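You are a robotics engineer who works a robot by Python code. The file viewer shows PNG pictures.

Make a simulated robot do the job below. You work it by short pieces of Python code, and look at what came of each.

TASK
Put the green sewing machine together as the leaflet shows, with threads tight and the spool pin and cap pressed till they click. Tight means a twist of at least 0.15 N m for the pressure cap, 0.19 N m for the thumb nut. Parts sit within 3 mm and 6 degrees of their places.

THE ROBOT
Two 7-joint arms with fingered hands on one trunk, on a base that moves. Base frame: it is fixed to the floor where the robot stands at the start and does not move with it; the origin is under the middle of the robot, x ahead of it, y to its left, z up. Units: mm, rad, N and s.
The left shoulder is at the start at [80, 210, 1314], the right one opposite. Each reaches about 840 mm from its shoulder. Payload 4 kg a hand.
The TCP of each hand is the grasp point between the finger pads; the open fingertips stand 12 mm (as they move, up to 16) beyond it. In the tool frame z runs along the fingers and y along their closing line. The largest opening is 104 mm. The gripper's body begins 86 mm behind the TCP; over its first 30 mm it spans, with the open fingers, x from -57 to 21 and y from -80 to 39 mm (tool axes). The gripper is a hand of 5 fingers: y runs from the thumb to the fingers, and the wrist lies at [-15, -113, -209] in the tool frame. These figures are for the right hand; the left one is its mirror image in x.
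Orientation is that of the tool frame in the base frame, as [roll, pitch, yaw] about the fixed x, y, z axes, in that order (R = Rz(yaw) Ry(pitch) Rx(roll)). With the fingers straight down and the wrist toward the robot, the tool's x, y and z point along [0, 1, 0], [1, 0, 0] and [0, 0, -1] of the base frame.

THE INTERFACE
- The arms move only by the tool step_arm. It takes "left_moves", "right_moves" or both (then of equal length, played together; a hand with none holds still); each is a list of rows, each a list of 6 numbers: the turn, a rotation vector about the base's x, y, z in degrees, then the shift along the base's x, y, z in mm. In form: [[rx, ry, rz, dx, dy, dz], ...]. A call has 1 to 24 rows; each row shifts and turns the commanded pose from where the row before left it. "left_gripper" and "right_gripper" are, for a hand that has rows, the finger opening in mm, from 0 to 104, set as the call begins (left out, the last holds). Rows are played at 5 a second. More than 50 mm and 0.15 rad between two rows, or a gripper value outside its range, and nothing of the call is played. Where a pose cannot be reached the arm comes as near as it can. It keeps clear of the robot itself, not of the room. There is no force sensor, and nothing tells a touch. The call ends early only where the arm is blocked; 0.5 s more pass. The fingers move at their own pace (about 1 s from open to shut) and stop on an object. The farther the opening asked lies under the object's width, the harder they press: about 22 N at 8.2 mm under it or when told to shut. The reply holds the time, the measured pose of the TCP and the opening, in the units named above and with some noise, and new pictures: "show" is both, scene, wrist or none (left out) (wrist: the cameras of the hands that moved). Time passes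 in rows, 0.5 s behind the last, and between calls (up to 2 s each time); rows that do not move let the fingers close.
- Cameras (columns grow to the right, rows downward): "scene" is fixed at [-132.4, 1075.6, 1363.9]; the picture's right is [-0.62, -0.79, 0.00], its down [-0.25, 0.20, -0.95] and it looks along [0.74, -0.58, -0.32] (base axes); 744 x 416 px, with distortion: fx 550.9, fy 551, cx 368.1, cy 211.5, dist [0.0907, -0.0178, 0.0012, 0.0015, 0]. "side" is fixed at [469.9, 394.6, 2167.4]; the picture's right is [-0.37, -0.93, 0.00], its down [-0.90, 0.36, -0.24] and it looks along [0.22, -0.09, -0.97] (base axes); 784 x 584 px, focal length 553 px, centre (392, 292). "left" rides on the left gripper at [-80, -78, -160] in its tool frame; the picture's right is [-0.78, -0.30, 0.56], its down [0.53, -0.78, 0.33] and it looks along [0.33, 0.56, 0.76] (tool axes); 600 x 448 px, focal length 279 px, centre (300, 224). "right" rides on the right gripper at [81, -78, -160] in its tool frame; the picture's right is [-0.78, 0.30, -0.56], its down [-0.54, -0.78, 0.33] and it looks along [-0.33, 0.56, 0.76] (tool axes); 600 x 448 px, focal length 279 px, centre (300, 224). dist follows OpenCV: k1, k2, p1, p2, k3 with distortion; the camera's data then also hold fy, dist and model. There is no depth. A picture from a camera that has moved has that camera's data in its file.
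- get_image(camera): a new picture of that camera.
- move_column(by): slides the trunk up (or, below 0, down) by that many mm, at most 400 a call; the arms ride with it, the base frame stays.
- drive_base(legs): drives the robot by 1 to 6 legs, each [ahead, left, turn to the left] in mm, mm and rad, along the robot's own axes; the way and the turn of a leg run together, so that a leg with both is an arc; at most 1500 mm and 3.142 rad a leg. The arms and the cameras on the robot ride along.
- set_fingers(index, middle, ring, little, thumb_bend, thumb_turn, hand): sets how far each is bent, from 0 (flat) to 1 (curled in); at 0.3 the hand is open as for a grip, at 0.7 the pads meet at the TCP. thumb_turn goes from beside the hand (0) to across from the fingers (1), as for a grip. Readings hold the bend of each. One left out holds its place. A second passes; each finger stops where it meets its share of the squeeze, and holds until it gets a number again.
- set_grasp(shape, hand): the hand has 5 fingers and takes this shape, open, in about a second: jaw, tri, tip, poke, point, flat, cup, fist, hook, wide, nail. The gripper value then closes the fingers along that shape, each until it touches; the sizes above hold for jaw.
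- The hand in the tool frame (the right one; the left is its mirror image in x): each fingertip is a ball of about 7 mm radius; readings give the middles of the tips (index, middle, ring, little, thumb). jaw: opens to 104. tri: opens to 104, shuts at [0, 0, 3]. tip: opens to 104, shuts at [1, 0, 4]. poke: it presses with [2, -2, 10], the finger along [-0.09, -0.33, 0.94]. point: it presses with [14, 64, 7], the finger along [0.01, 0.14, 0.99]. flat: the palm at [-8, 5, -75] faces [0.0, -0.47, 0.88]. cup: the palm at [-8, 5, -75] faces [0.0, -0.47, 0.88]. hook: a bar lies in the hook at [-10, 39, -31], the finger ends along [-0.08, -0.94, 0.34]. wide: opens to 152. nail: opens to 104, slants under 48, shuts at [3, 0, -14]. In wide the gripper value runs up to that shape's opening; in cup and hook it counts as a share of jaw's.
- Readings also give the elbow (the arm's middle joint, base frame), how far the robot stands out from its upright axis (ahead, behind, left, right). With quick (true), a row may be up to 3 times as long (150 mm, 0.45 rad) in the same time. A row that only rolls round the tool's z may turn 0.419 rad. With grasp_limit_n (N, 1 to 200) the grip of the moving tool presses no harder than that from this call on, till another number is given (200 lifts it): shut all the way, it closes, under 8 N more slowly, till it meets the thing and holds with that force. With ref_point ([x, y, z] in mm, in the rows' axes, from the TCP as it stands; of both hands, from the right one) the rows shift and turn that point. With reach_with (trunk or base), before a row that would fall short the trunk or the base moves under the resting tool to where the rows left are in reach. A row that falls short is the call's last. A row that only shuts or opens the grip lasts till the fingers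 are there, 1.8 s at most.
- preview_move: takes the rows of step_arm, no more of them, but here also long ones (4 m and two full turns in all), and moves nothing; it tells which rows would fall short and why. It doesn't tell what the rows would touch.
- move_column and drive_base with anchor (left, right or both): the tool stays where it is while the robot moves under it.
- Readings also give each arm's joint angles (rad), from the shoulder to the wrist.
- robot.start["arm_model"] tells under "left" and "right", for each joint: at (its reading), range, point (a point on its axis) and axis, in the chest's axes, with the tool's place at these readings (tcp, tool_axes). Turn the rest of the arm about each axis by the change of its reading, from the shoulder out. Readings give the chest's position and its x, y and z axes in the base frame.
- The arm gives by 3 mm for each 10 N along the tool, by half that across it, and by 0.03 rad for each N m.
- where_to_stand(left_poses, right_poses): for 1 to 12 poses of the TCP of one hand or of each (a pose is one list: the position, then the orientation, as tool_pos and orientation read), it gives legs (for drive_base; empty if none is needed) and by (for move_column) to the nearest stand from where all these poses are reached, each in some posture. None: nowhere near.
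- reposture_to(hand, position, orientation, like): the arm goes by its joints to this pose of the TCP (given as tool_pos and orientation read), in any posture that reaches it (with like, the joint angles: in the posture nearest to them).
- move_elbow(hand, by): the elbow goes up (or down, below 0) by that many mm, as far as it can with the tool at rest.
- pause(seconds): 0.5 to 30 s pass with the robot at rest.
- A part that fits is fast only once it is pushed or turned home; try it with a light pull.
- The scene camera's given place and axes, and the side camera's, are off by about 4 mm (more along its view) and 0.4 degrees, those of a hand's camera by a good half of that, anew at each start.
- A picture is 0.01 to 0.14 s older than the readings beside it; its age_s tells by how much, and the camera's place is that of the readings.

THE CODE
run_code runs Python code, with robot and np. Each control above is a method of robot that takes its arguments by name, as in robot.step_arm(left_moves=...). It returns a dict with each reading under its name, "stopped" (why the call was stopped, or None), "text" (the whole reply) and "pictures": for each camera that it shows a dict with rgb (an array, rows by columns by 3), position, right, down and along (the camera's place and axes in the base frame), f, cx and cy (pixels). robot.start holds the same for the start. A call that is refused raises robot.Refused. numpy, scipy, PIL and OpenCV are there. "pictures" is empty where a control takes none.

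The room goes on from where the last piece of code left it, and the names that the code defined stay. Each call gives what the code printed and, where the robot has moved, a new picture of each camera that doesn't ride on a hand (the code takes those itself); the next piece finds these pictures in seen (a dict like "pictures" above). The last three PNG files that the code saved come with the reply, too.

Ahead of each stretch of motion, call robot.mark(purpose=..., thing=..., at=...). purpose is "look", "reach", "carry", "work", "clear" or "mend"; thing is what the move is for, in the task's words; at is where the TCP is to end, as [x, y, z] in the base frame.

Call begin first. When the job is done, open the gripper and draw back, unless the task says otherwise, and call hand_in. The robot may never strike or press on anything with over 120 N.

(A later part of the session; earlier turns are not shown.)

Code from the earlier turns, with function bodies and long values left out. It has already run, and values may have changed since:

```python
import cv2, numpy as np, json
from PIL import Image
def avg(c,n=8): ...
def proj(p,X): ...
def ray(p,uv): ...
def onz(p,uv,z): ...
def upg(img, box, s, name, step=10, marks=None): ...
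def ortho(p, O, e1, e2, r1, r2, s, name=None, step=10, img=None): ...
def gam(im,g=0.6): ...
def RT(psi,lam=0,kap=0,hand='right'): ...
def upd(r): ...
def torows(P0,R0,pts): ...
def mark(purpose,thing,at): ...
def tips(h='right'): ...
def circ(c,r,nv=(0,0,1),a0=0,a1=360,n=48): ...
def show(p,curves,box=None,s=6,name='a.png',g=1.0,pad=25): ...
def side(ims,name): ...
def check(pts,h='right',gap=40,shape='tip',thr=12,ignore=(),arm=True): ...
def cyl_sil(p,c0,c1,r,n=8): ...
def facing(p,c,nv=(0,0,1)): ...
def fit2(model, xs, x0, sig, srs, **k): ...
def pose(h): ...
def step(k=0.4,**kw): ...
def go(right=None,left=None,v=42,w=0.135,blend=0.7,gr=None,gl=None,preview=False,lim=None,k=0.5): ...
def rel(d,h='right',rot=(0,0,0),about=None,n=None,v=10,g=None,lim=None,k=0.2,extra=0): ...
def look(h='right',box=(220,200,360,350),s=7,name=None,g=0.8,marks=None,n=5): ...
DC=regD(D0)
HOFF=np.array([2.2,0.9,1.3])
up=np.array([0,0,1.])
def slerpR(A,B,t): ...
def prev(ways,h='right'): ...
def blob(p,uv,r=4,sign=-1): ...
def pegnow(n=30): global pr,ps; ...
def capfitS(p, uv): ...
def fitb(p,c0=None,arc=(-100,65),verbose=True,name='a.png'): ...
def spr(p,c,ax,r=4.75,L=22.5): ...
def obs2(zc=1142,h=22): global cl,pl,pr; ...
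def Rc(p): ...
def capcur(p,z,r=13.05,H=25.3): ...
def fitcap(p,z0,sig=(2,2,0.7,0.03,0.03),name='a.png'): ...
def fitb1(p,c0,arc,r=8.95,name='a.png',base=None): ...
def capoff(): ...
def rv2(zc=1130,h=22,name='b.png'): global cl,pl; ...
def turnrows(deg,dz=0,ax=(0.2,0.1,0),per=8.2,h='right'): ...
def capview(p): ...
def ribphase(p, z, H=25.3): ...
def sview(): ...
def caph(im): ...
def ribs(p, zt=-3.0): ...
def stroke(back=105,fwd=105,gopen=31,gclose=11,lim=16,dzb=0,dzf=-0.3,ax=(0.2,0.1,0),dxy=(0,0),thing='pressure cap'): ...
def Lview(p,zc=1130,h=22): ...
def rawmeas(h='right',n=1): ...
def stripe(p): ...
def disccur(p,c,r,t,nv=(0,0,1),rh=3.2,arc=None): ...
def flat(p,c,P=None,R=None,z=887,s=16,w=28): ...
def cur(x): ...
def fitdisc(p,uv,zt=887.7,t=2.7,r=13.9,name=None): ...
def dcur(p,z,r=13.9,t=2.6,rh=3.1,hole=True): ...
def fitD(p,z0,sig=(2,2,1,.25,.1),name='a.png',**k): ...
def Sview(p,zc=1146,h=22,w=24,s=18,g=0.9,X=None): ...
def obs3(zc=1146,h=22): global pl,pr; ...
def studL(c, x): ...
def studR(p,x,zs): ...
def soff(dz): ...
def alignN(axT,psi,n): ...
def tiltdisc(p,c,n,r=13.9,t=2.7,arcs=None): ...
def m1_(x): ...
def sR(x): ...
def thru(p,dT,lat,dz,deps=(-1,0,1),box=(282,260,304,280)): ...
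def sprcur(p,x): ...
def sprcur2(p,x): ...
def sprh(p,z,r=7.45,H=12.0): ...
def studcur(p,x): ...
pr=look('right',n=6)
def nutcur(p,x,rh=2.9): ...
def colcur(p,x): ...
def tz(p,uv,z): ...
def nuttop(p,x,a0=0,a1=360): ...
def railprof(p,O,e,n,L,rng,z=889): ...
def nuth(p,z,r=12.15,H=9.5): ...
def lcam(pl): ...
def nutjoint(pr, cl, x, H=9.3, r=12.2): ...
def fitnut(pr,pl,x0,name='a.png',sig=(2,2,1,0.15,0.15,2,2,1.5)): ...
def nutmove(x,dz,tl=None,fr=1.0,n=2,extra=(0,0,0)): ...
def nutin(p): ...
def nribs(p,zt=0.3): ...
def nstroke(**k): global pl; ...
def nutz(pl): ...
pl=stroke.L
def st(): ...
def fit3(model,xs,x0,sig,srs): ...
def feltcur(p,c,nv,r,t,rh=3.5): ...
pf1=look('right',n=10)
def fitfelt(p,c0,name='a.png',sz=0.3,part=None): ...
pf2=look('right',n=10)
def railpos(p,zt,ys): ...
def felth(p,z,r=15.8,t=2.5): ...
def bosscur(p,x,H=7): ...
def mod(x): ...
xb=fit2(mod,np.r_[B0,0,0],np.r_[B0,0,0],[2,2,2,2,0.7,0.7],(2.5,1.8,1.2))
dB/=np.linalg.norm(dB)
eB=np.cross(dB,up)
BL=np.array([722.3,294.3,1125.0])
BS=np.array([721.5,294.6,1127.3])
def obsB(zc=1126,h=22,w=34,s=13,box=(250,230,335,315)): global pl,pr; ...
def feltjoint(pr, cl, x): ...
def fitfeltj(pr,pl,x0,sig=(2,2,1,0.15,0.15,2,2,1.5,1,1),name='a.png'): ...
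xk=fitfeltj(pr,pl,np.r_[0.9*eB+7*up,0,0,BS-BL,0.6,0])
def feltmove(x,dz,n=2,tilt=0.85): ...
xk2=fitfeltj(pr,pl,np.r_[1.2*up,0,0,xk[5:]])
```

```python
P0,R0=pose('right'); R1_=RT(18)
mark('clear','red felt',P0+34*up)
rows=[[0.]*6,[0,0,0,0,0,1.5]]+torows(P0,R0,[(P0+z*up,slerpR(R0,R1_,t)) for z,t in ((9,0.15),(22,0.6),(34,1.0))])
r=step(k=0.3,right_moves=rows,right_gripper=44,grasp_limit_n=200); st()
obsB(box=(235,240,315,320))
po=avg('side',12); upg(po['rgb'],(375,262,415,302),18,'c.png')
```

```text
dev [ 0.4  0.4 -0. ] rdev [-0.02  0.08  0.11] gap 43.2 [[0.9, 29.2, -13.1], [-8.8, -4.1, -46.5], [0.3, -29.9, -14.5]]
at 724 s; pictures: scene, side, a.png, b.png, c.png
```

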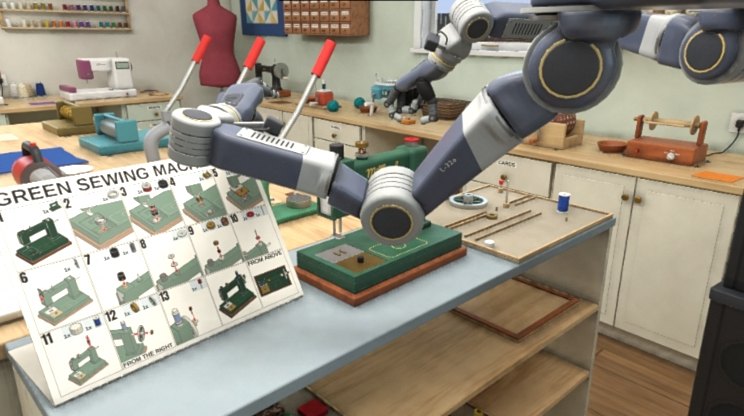

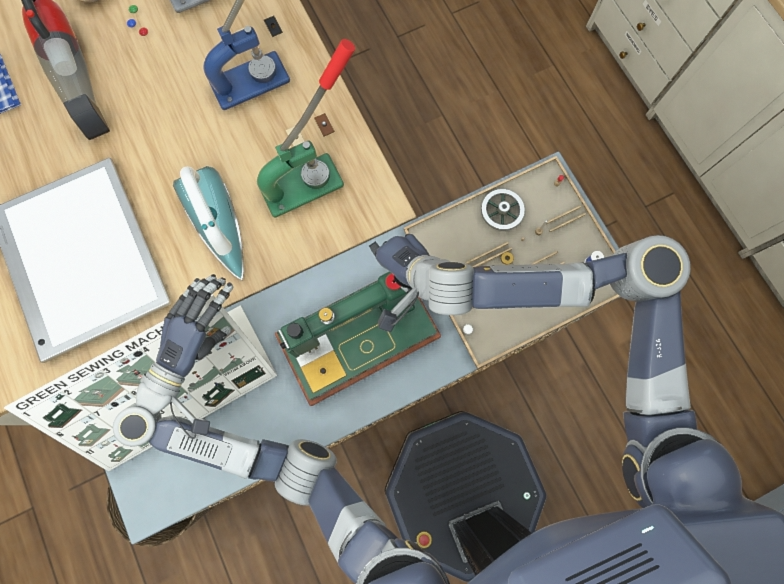

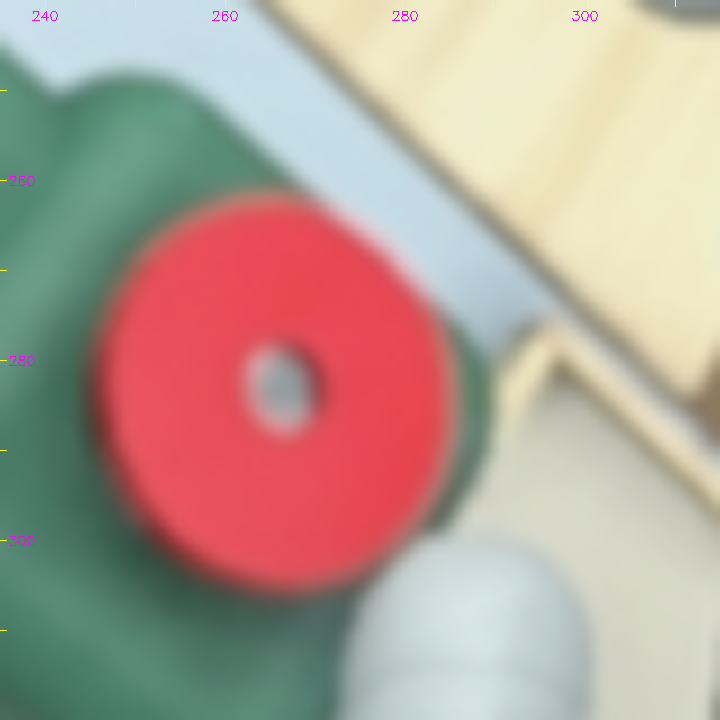

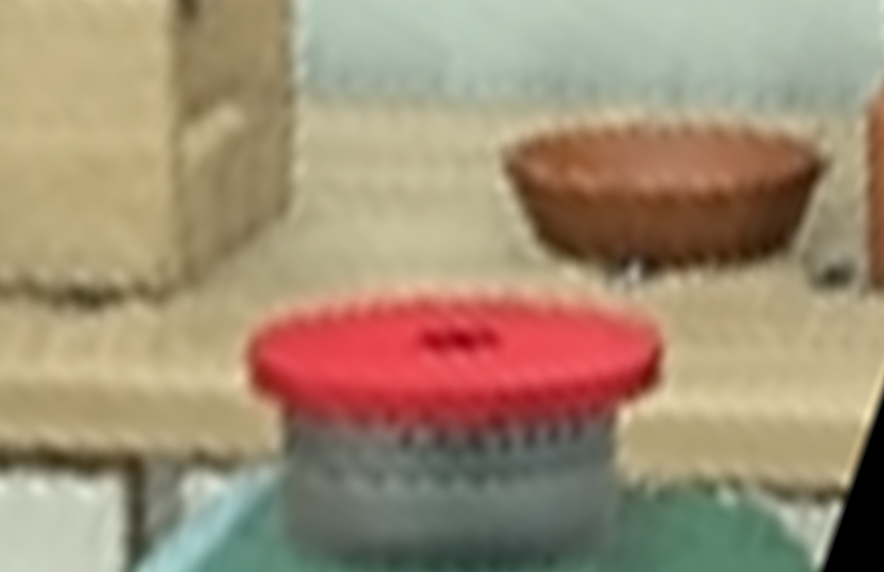

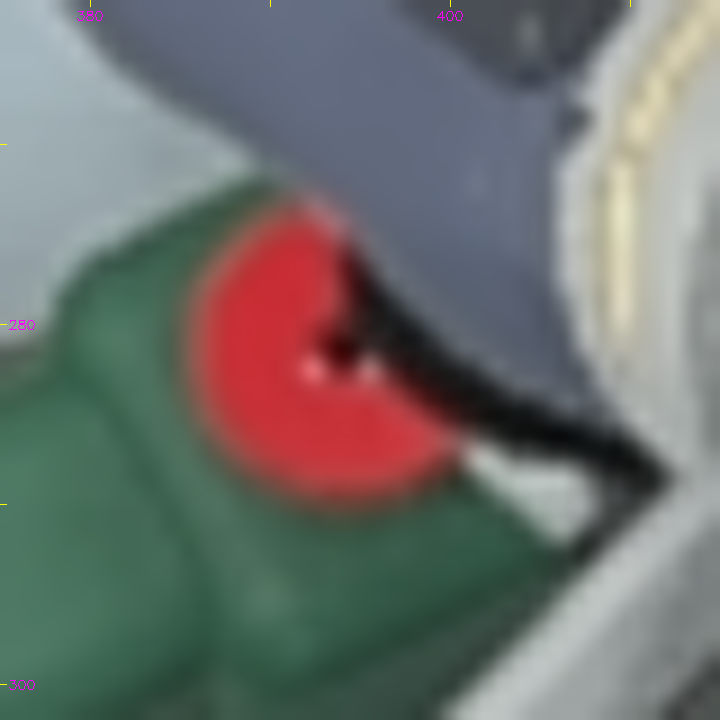

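```python
def pincur(p,x,r=3.0,z0=899):
    c=np.array(x[:3]); b=np.r_[x[:2]-x[3:5]*(x[2]-z0),z0]; f=facing(p,c)
    return cyl_sil(p,b,c-2*up,r,14)+[circ(c,r-0.5,(0,0,1),f+120,f+240,6)]
x0=np.array([765,-98.5,961,0,0])
ims=[]
for p in (pf1,pf2):
    x=fit2(lambda x:[(p,e) for e in pincur(p,x)],x0,x0,[3,3,1.0,0.003,0.003],(4,2.5,1.5)); print(x.round(2),fit2.info)
    ims.append(show(p,pincur(p,x),s=8,name=None,pad=20,g=1.0))
side(ims,'a.png')
Rq=RT(18); PT=np.array([765,-98.5,961.]); Gp=np.array([2.0,3.0,5.0])
P0,R0=pose('right'); Pn=PT-13*up-Rq@Gp
ways=[(P0+[3,-45,10],Rq,30),(np.array([745,100,1150.]),Rq,46),(np.array([762,-80,1075.]),Rq,42),(Pn+60*up,Rq,30),(Pn+30*up,Rq,18)]
pts=go(right=ways,preview=True); check(pts['right']+[(Pn,Rq)],gap=20,shape='tip',thr=20,ignore=('felt',)); prev(ways+[(Pn,Rq)])
```

```text
[764.25 -99.16 959.69  -0.     0.  ] (33, 0.21)
[ 768.88 -100.45  961.04   -0.     -0.  ] (33, 0.07)
15 every row is in reach
right 
clear 16 ikerr 0.0 {'index/pin': (np.float64(2.7), 15), 'thumb/pin': (np.float64(8.6), 15), 'others/pin': (np.float64(9.8), 15)} [ 1.09  1.21 -1.64  1.2   1.4  -0.75 -0.23]
every row is in reach
right
at 724 s; pictures: scene, side, a.png
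```

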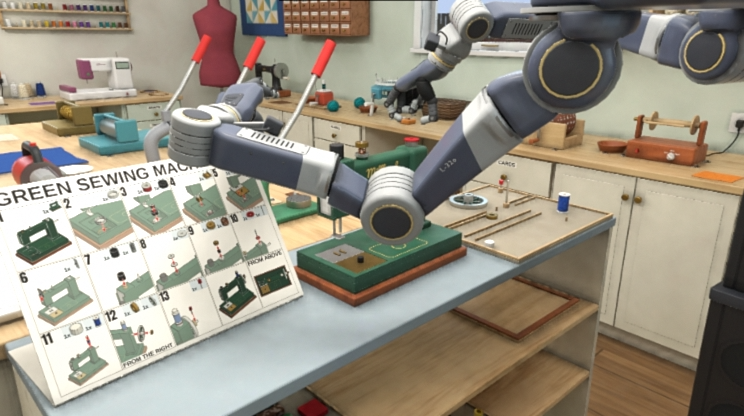

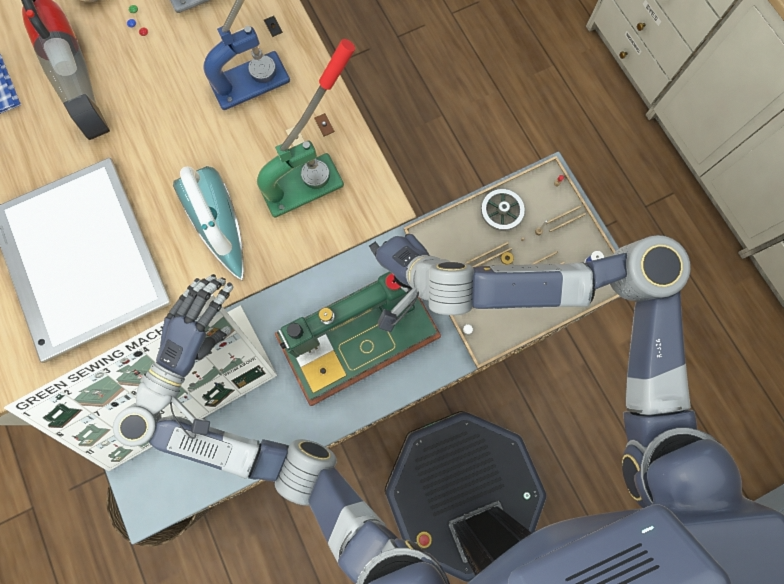

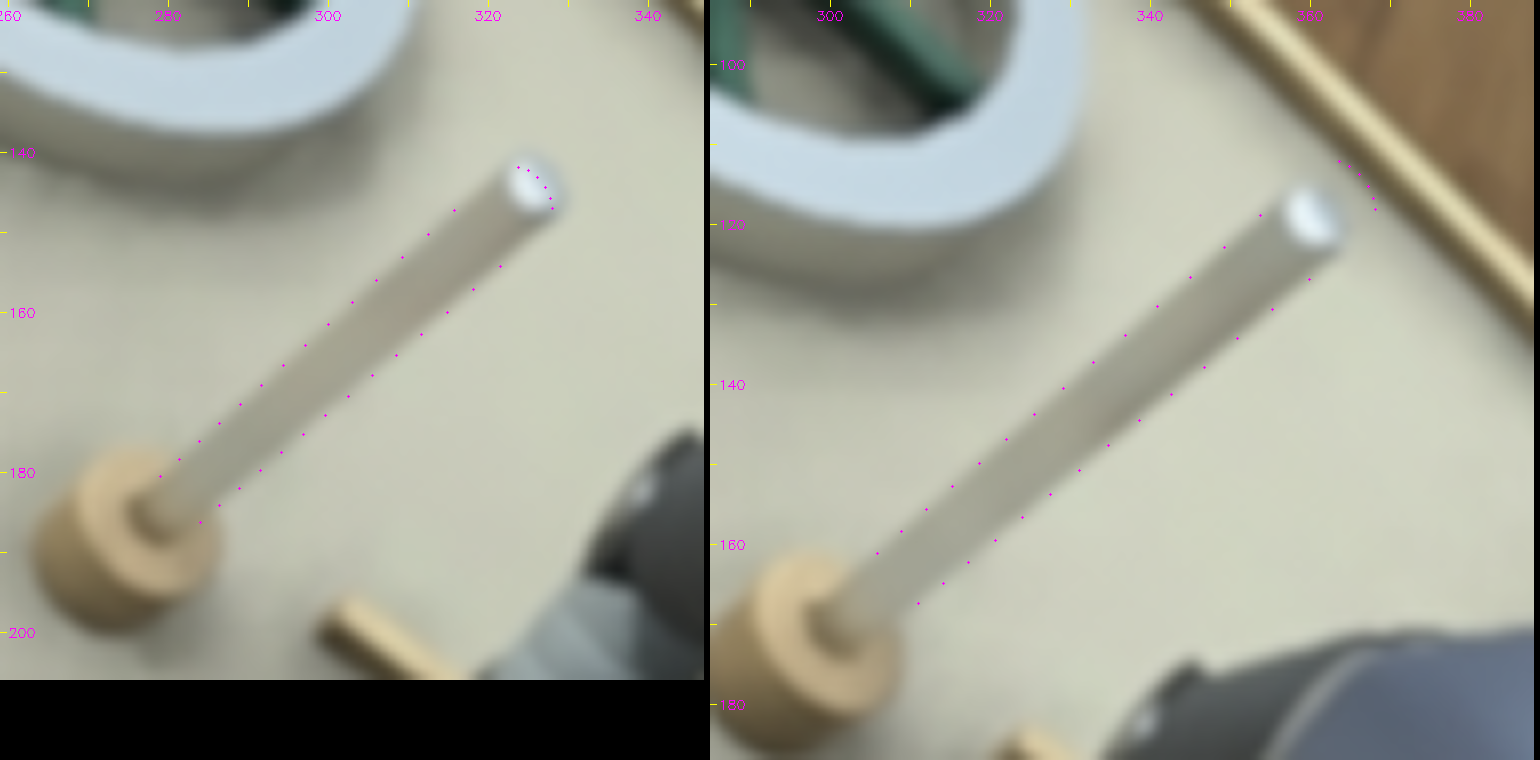

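```python
for p,ub,ut in ((pf1,(277.5,186),(325.3,144.3)),(pf2,(299.8,171.3),(360,119))):
    b=onz(p,ub,898); d=ray(p,ut); t=((b-p['position'])[:2]@d[:2])/(d[:2]@d[:2]); print(b.round(1),(p['position']+t*d).round(1))
PT=np.array([764.7,-98.8,960.5]); Pn=PT-13*up-Rq@Gp
ways=[(P0+[3,-45,10],Rq,30),(np.array([745,100,1150.]),Rq,46),(np.array([762,-80,1075.]),Rq,42),(Pn+65*up,Rq,30),(Pn+33*up,Rq,18)]
mark('reach','spool pin',Pn)
r=upd(robot.set_grasp(shape='tri',hand='right'))
go(right=ways,gr=20,lim=200,k=0.3); st()
pp1=look('right',n=10); upg(gam(pp1['rgb'],0.9),(210,230,340,330),8,'a.png')
po=avg('side',16); dO=dict(DC); dO['rgb']=po['rgb']; dO['f32']=po['f32']
xo=fit2(lambda x:[(dO,circ([x[0],x[1],1127.0],15.8,n=36))],xb[:2]+xb[4:6],xb[:2]+xb[4:6],[2,2],(1.8,1.2)); dlt=np.r_[xo-xb[:2]-xb[4:6],0]; print('felt off boss',dlt.round(2),dlt@eB,dlt@dB,fit2.info)
show(dO,[circ([*xo,1127],15.8,n=36),circ([*xo,1127],3.5,n=12)],s=20,name='b.png',pad=6)
```

```text
[764.2 -98.6 898. ] [764.1 -98.8 960.5]
[763.2 -99.  898. ] [763.3 -98.7 960.5]
right n 15 at [ 763.4 -101.7  985. ] err [ 1.  -0.1 -0.5] [0.01 0.12 0.1 ] gap 19.0 q [ 1.11  1.27 -1.61  1.26  1.41 -0.81 -0.19] elb [ 367. -225. 1228.]
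dev [ 0.7 -0.1 -0.4] rdev [0.   0.08 0.07] gap 19.0 [[8.0, 16.5, 3.4], [-9.1, 16.5, 3.8], [-0.6, -16.3, 2.5]]
felt off boss [1.98 2.21 0.  ] -2.568235718610309 -1.4907219232069682 (15, 0.22)
at 730 s; pictures: scene, side, a.png, b.png
```

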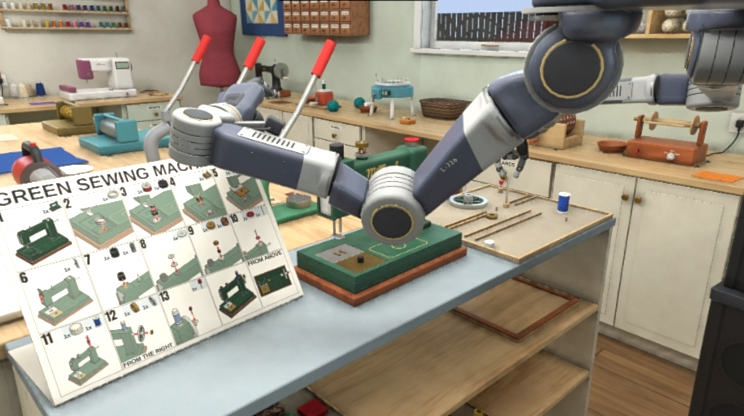

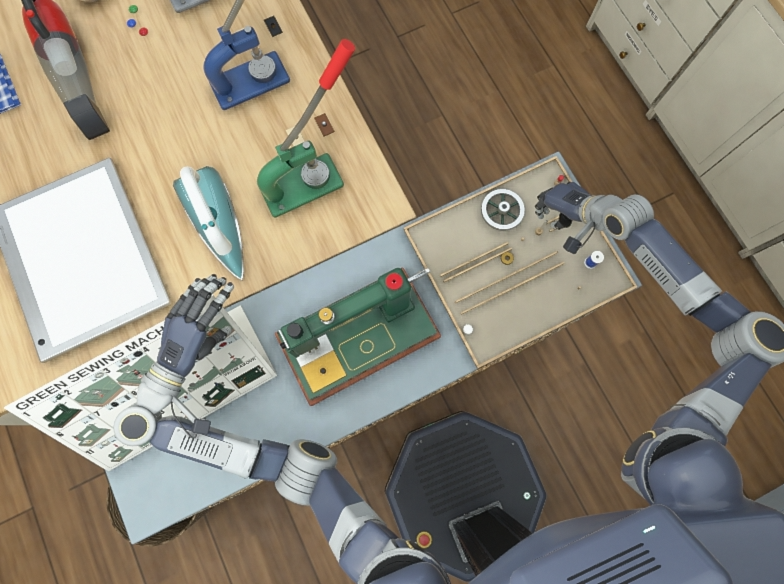

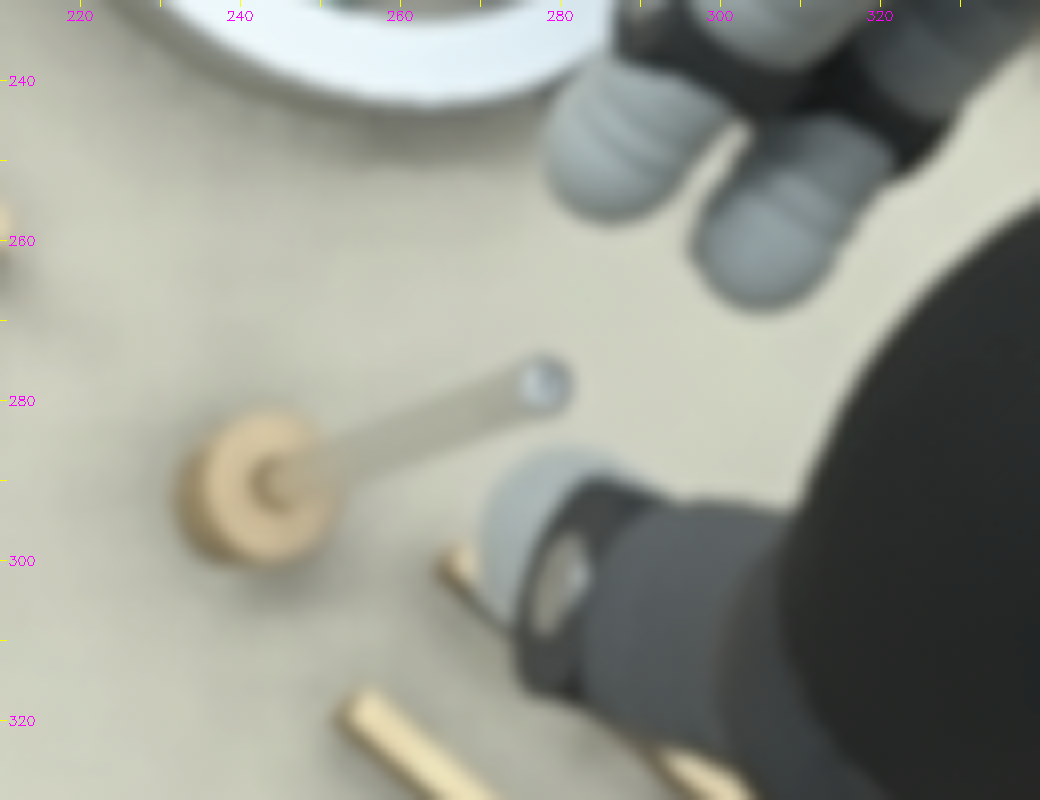

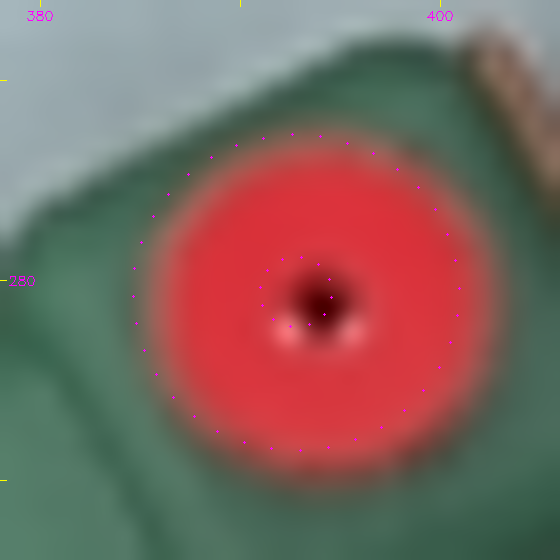

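```python
def redc(p,box):
    x0,y0,x1,y1=box; f=p['f32'][y0:y1,x0:x1]; w=np.clip((f[...,0]-f[...,1]+40)/190,0,1); w=np.where(w<0.08,0,w)
    from scipy.ndimage import binary_fill_holes,binary_erosion
    w[binary_erosion(binary_fill_holes(w>0.6),iterations=2)]=w.max(); yy,xx=np.mgrid[y0:y1,x0:x1]; return np.array([(w*(xx+.5)).sum(),(w*(yy+.5)).sum()])/w.sum()
u=redc(dO,(383,270,405,293)); dlt=onz(dO,u,1126.3)-np.r_[xb[:2]+xb[4:6],1126.3]; print(u,dlt.round(2),dlt@eB,dlt@dB)
b=onz(pp1,(244,290.7),898); d=ray(pp1,(278,278)); t=((b-pp1['position'])[:2]@d[:2])/(d[:2]@d[:2]); print(b.round(1),(pp1['position']+t*d).round(1),onz(pp1,(278,278),960.3).round(1))
P_,R_=pose('right'); print(R_.T@(onz(pp1,(278,278),960.3)-P_))
```

```text
[394.228 281.149] [ 0.08 -0.09  0.  ] -0.053551885785468344 0.10867462057634275
[764.4 -99.7 898. ] [764.4 -99.7 961.9] [ 765.3 -100.1  960.3]
[ 0.701  2.901 25.038]
at 730 s; pictures: none, as the robot has not moved
```

```python
PT=np.array([764.8,-99.9,961.0]); Gp=np.array([2.1,4.0,5.0]); Pn=PT-14*up-Rq@Gp
go(right=[(Pn+14*up,Rq,10),(Pn,Rq,7)],gr=11,k=0.1); st()
pp2=look('right',n=10); P_,R_=pp2['tool']; T=P_+(tips('right')[[0,1,4]]+HOFF)@R_.T
upg(gam(pp2['rgb'],0.9),(235,230,335,315),10,'a.png',marks=proj(pp2,np.vstack([T,[PT-k*up for k in (0,14,30,45,63)]])))
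```

```text
right n 6 at [ 761.3 -103.3  952.6] err [-0.3 -0.1  0.6] [0.01 0.15 0.11] gap 9.7 q [ 1.1   1.21 -1.62  1.21  1.39 -0.77 -0.24] elb [ 368. -217. 1208.]
dev [-0.3 -0.1  0.5] rdev [0.01 0.13 0.1 ] gap 9.7 [[7.9, 11.4, 4.5], [-9.1, 13.3, 4.4], [-0.6, -13.2, 3.0]]
at 731 s; pictures: scene, side, a.png
```

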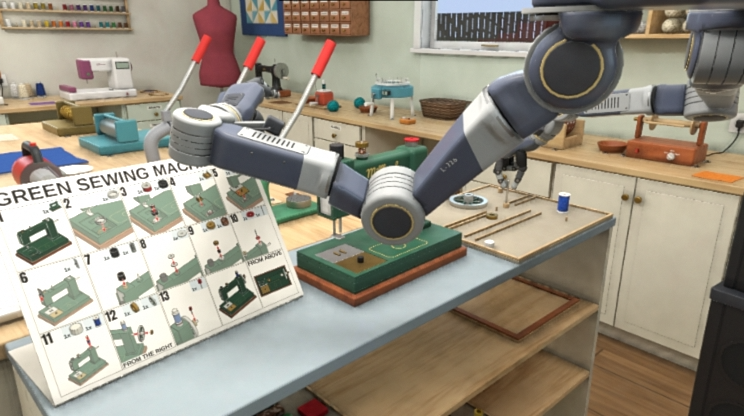

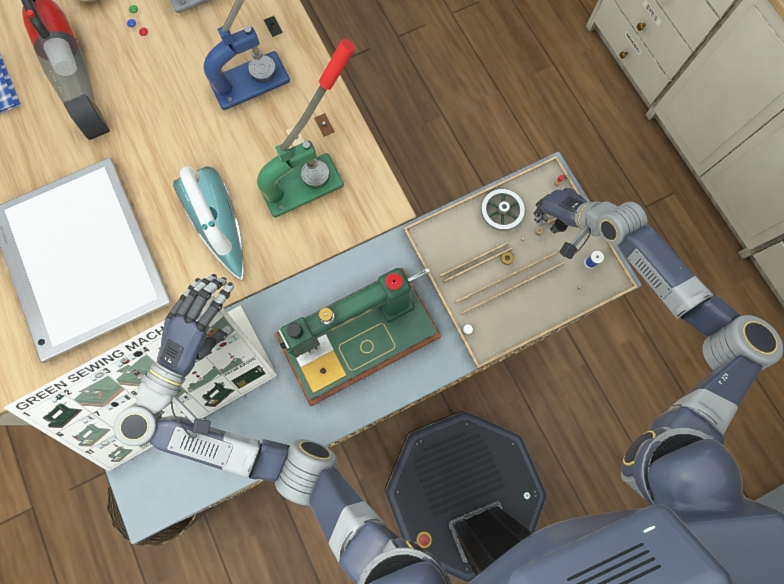

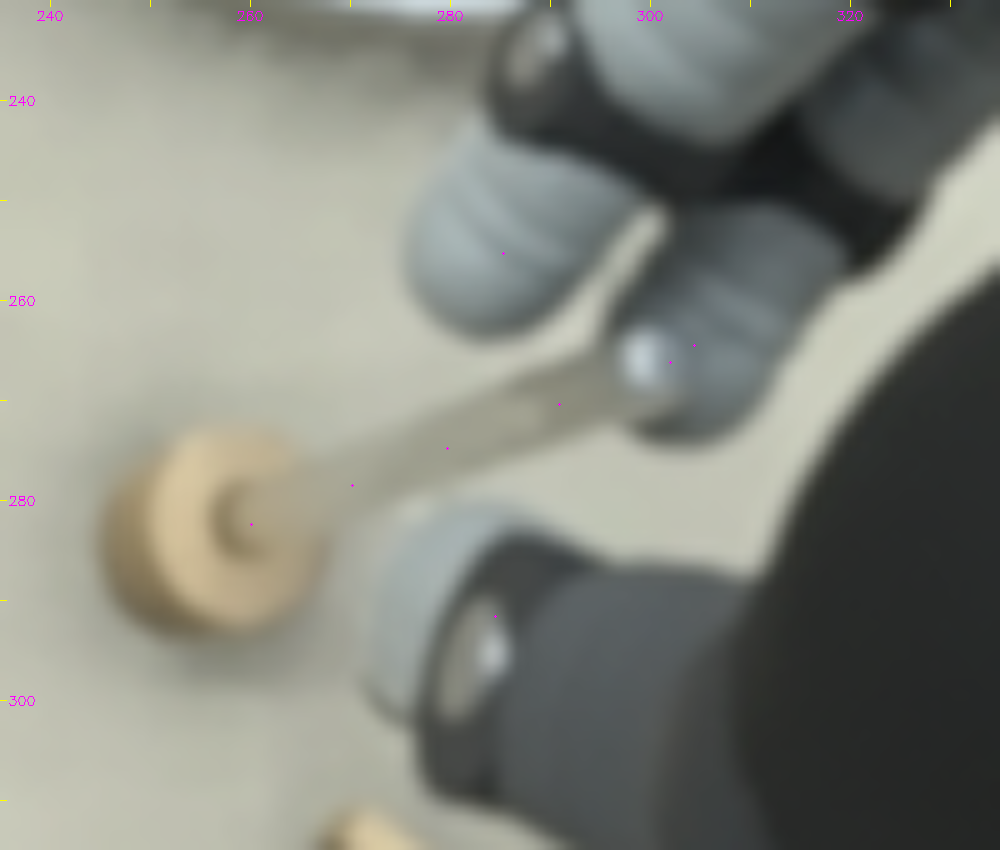

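```python
d=0.8*Rq[:,0]
r=step(k=0,right_moves=[[0,0,0,float(d[0]),float(d[1]),0.]]+[[0.]*6]*5,right_gripper=0,grasp_limit_n=4); st()
pp3=look('right',n=10)
side([upg(gam(p['rgb'],0.9),(240,235,325,310),10,None) for p in (pp2,pp3)],'a.png')
```

```text
dev [ 0.3 -0.7  1.4] rdev [-0.07  0.08  0.15] gap 0.1 [[9.1, 1.3, 4.3], [-9.0, 2.8, 4.0], [-0.3, -4.9, 3.7]]
at 733 s; pictures: scene, side, a.png
```

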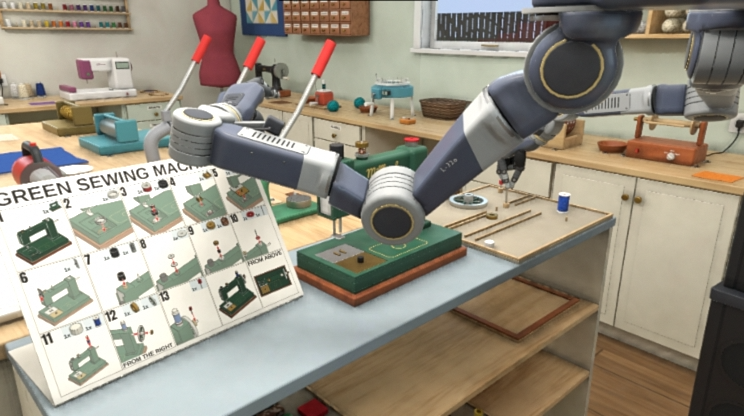

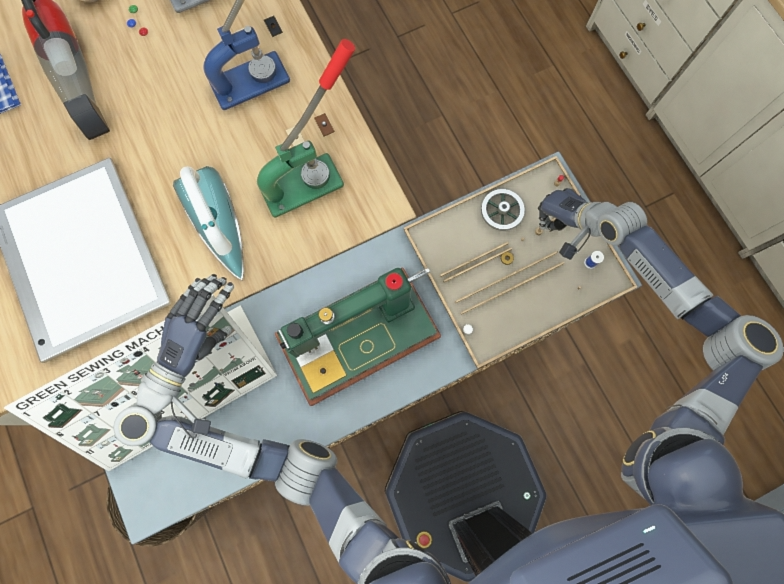

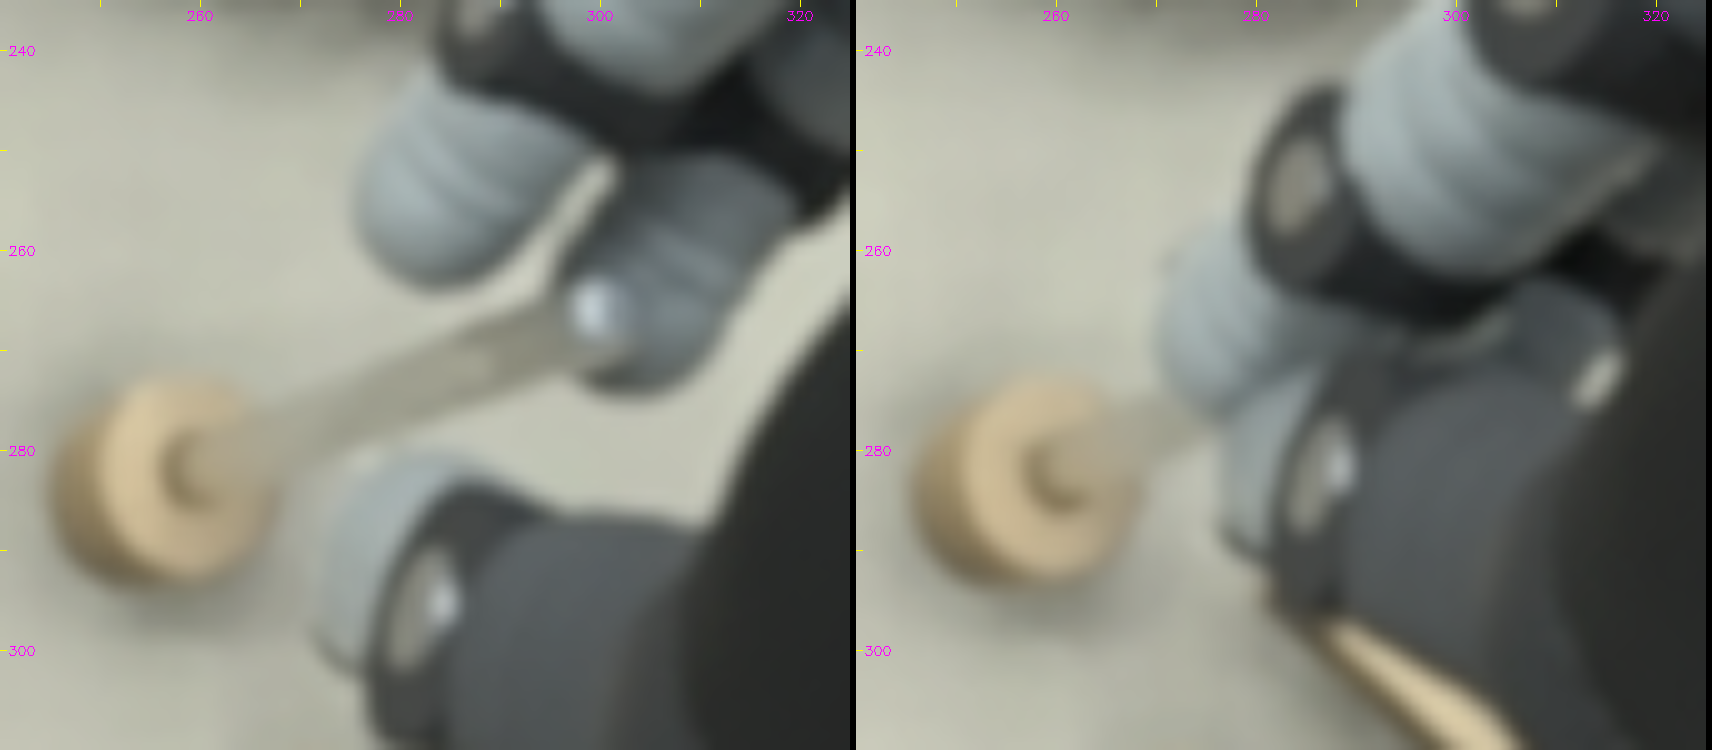

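```python
mark('carry','spool pin',[722,294,1185])
rel([0,0,16],n=4,k=0.1); st()
pp4=look('right',n=10)
ps=avg('scene',10)
side([upg(gam(pp4['rgb'],0.9),(230,245,315,320),10,None),upg(ps['rgb'],(485,150,535,215),12,None)],'a.png')
```

```text
est [ 761.3 -102.4  968.1] dev [-0.4 -0.2  0.4] [0.05 0.1  0.11] gap 0.1
dev [-0.3 -0.1  0.4] rdev [0.04 0.09 0.1 ] gap 0.1 [[9.2, 1.0, 3.4], [-9.0, 0.6, 2.9], [0.7, -2.7, 2.1]]
at 734 s; pictures: scene, side, a.png
```

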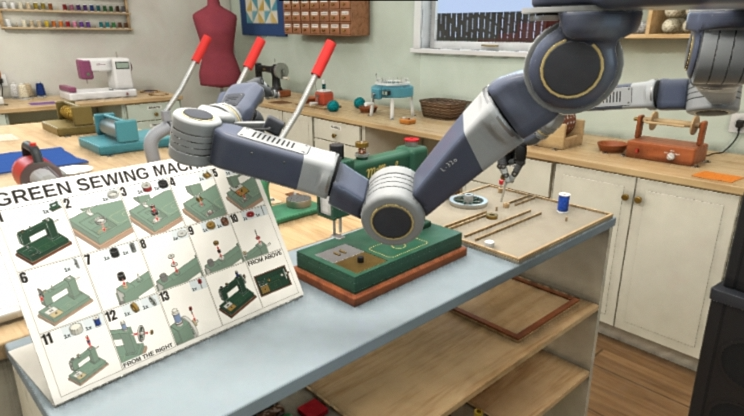

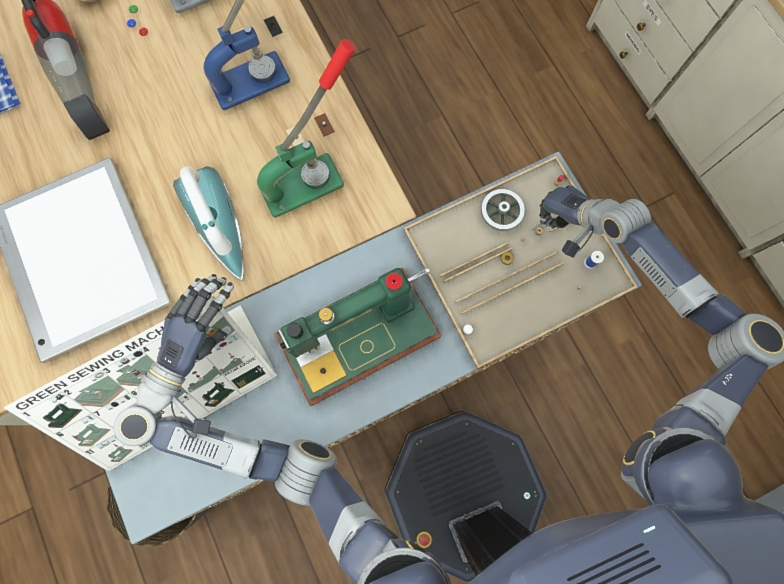

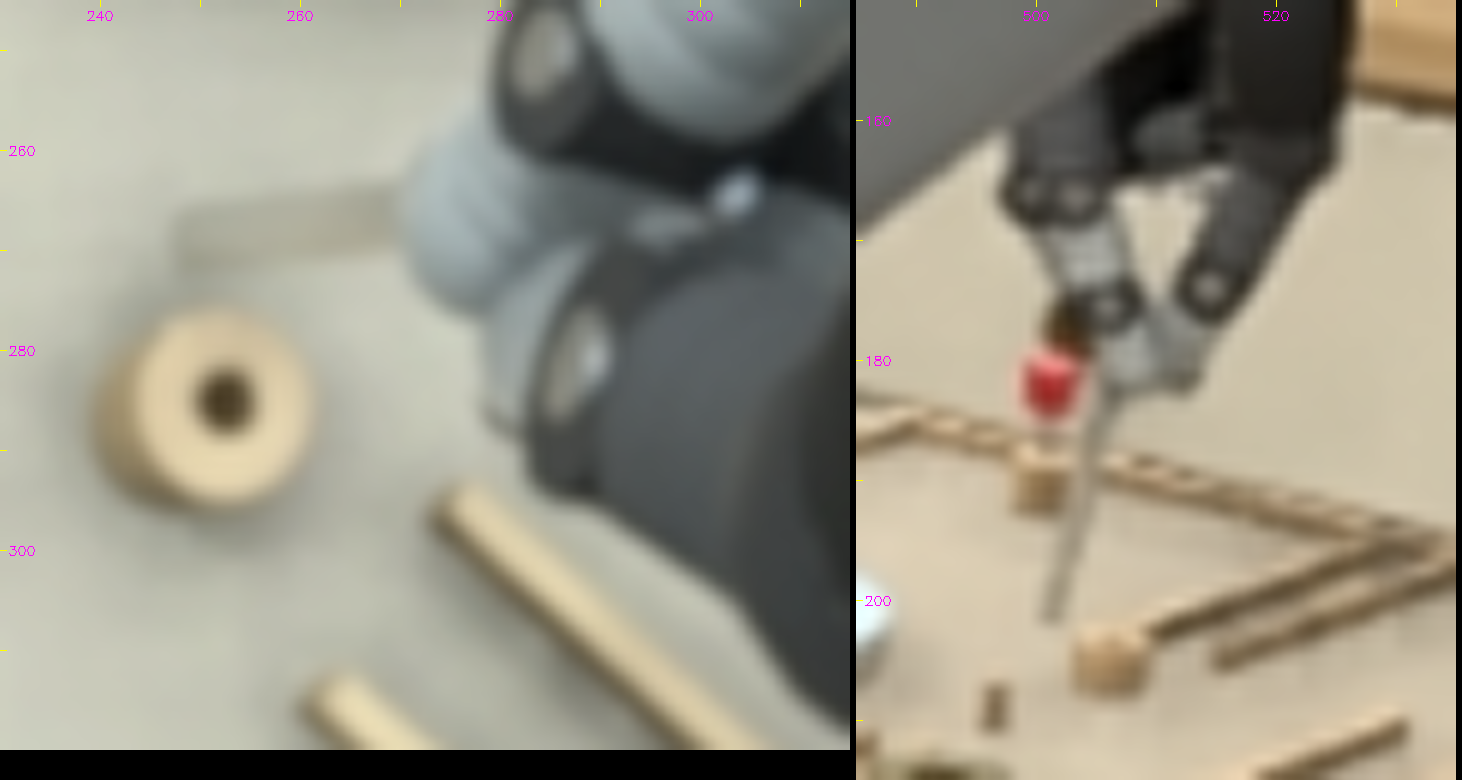

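```python
upd(robot.pause(seconds=2)); st()
pp5=look('right',n=10); ps2=avg('scene',10)
side([upg(gam(p['rgb'],0.9),(230,245,315,320),10,None) for p in (pp4,pp5)],'a.png')
side([upg(p['rgb'],(485,160,530,215),14,None) for p in (ps,ps2)],'b.png')
```

```text
dev [-0.2 -0.3  0.2] rdev [0.04 0.09 0.09] gap 0.1 [[7.4, -1.2, 3.0], [-8.8, 1.3, 2.7], [-0.4, -3.8, 3.1]]
at 737 s; pictures: scene, side, a.png, b.png
```

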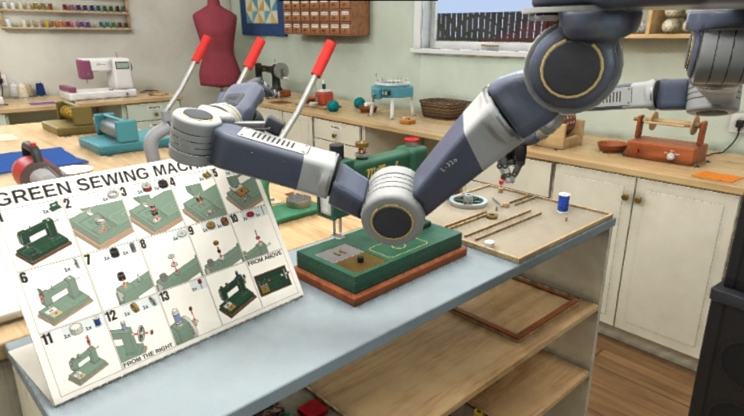

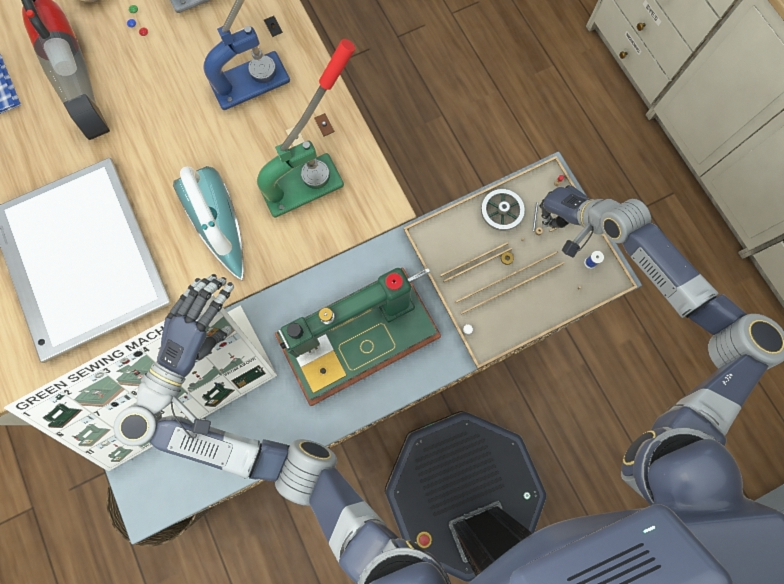

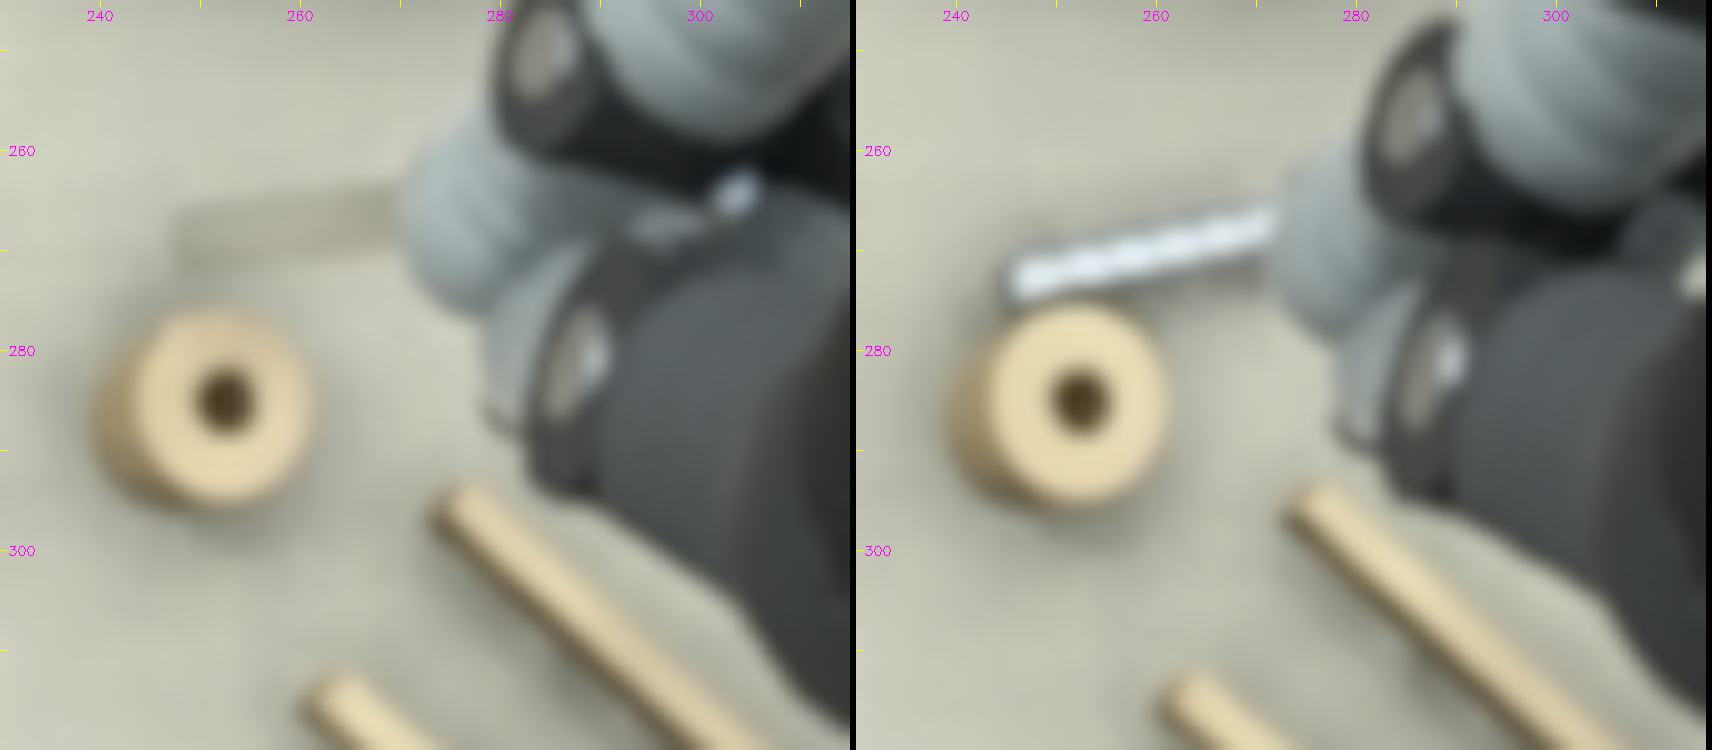

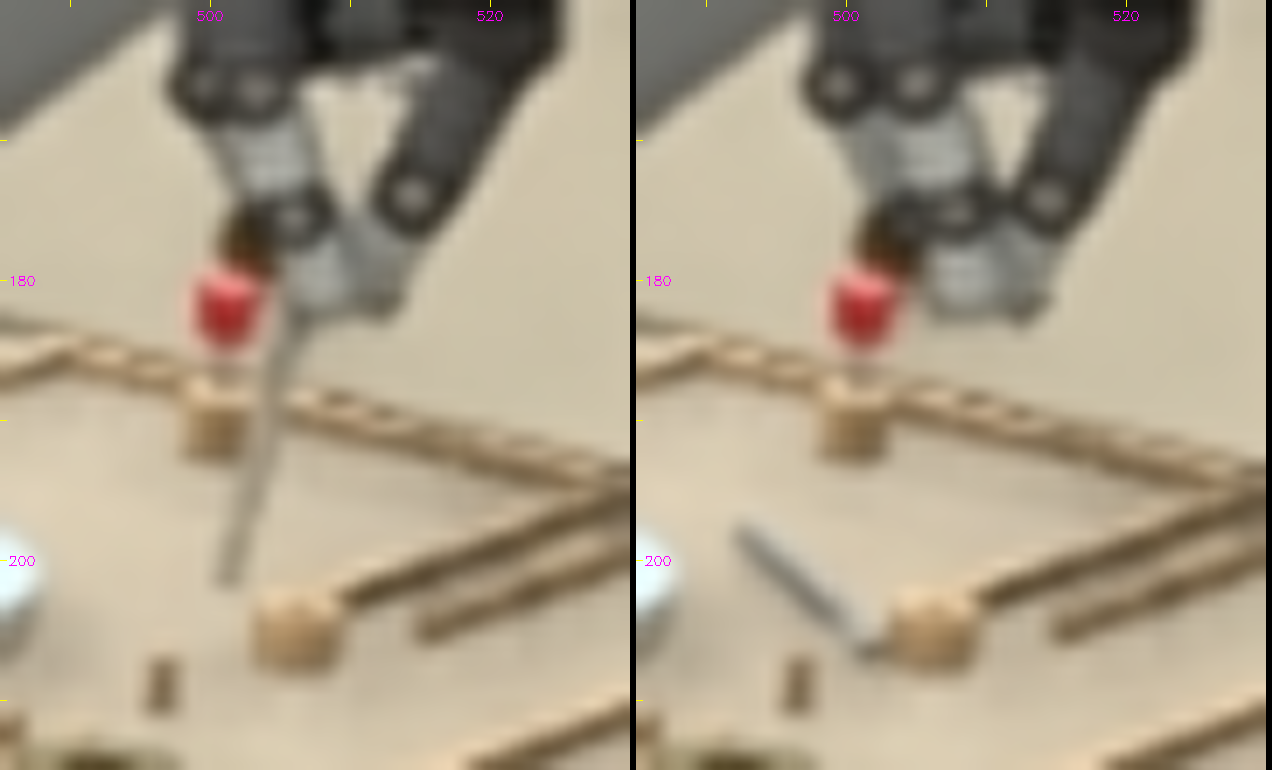

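```python
po=avg('side',16); dO=dict(DC); dO['rgb']=po['rgb']; dO['f32']=po['f32']
ortho(dO,np.array([0,0,888.]),np.array([0,-1.,0]),np.array([1.,0,0]),(0,240),(720,920),5,'a.png',img=gam(po['rgb'],0.9))
Image.fromarray(gam(pp5['rgb'],0.8)).resize((1200,896),Image.LANCZOS).save('b.png')
print(onz(pp5,(245,273.5),888),onz(pp5,(271,267.5),888))
off=np.array([1.8,-1.6]); print(onz(ps2,np.array([502,206.3])-off,888),onz(ps2,np.array([492.3,197.7])-off,888))
```

```text
[771.975 -88.809 888.   ] [ 796.25  -103.578  888.   ]
[772.031 -90.62  888.   ] [ 839.37  -130.919  888.   ]
at 740 s; pictures: a.png, b.png
```

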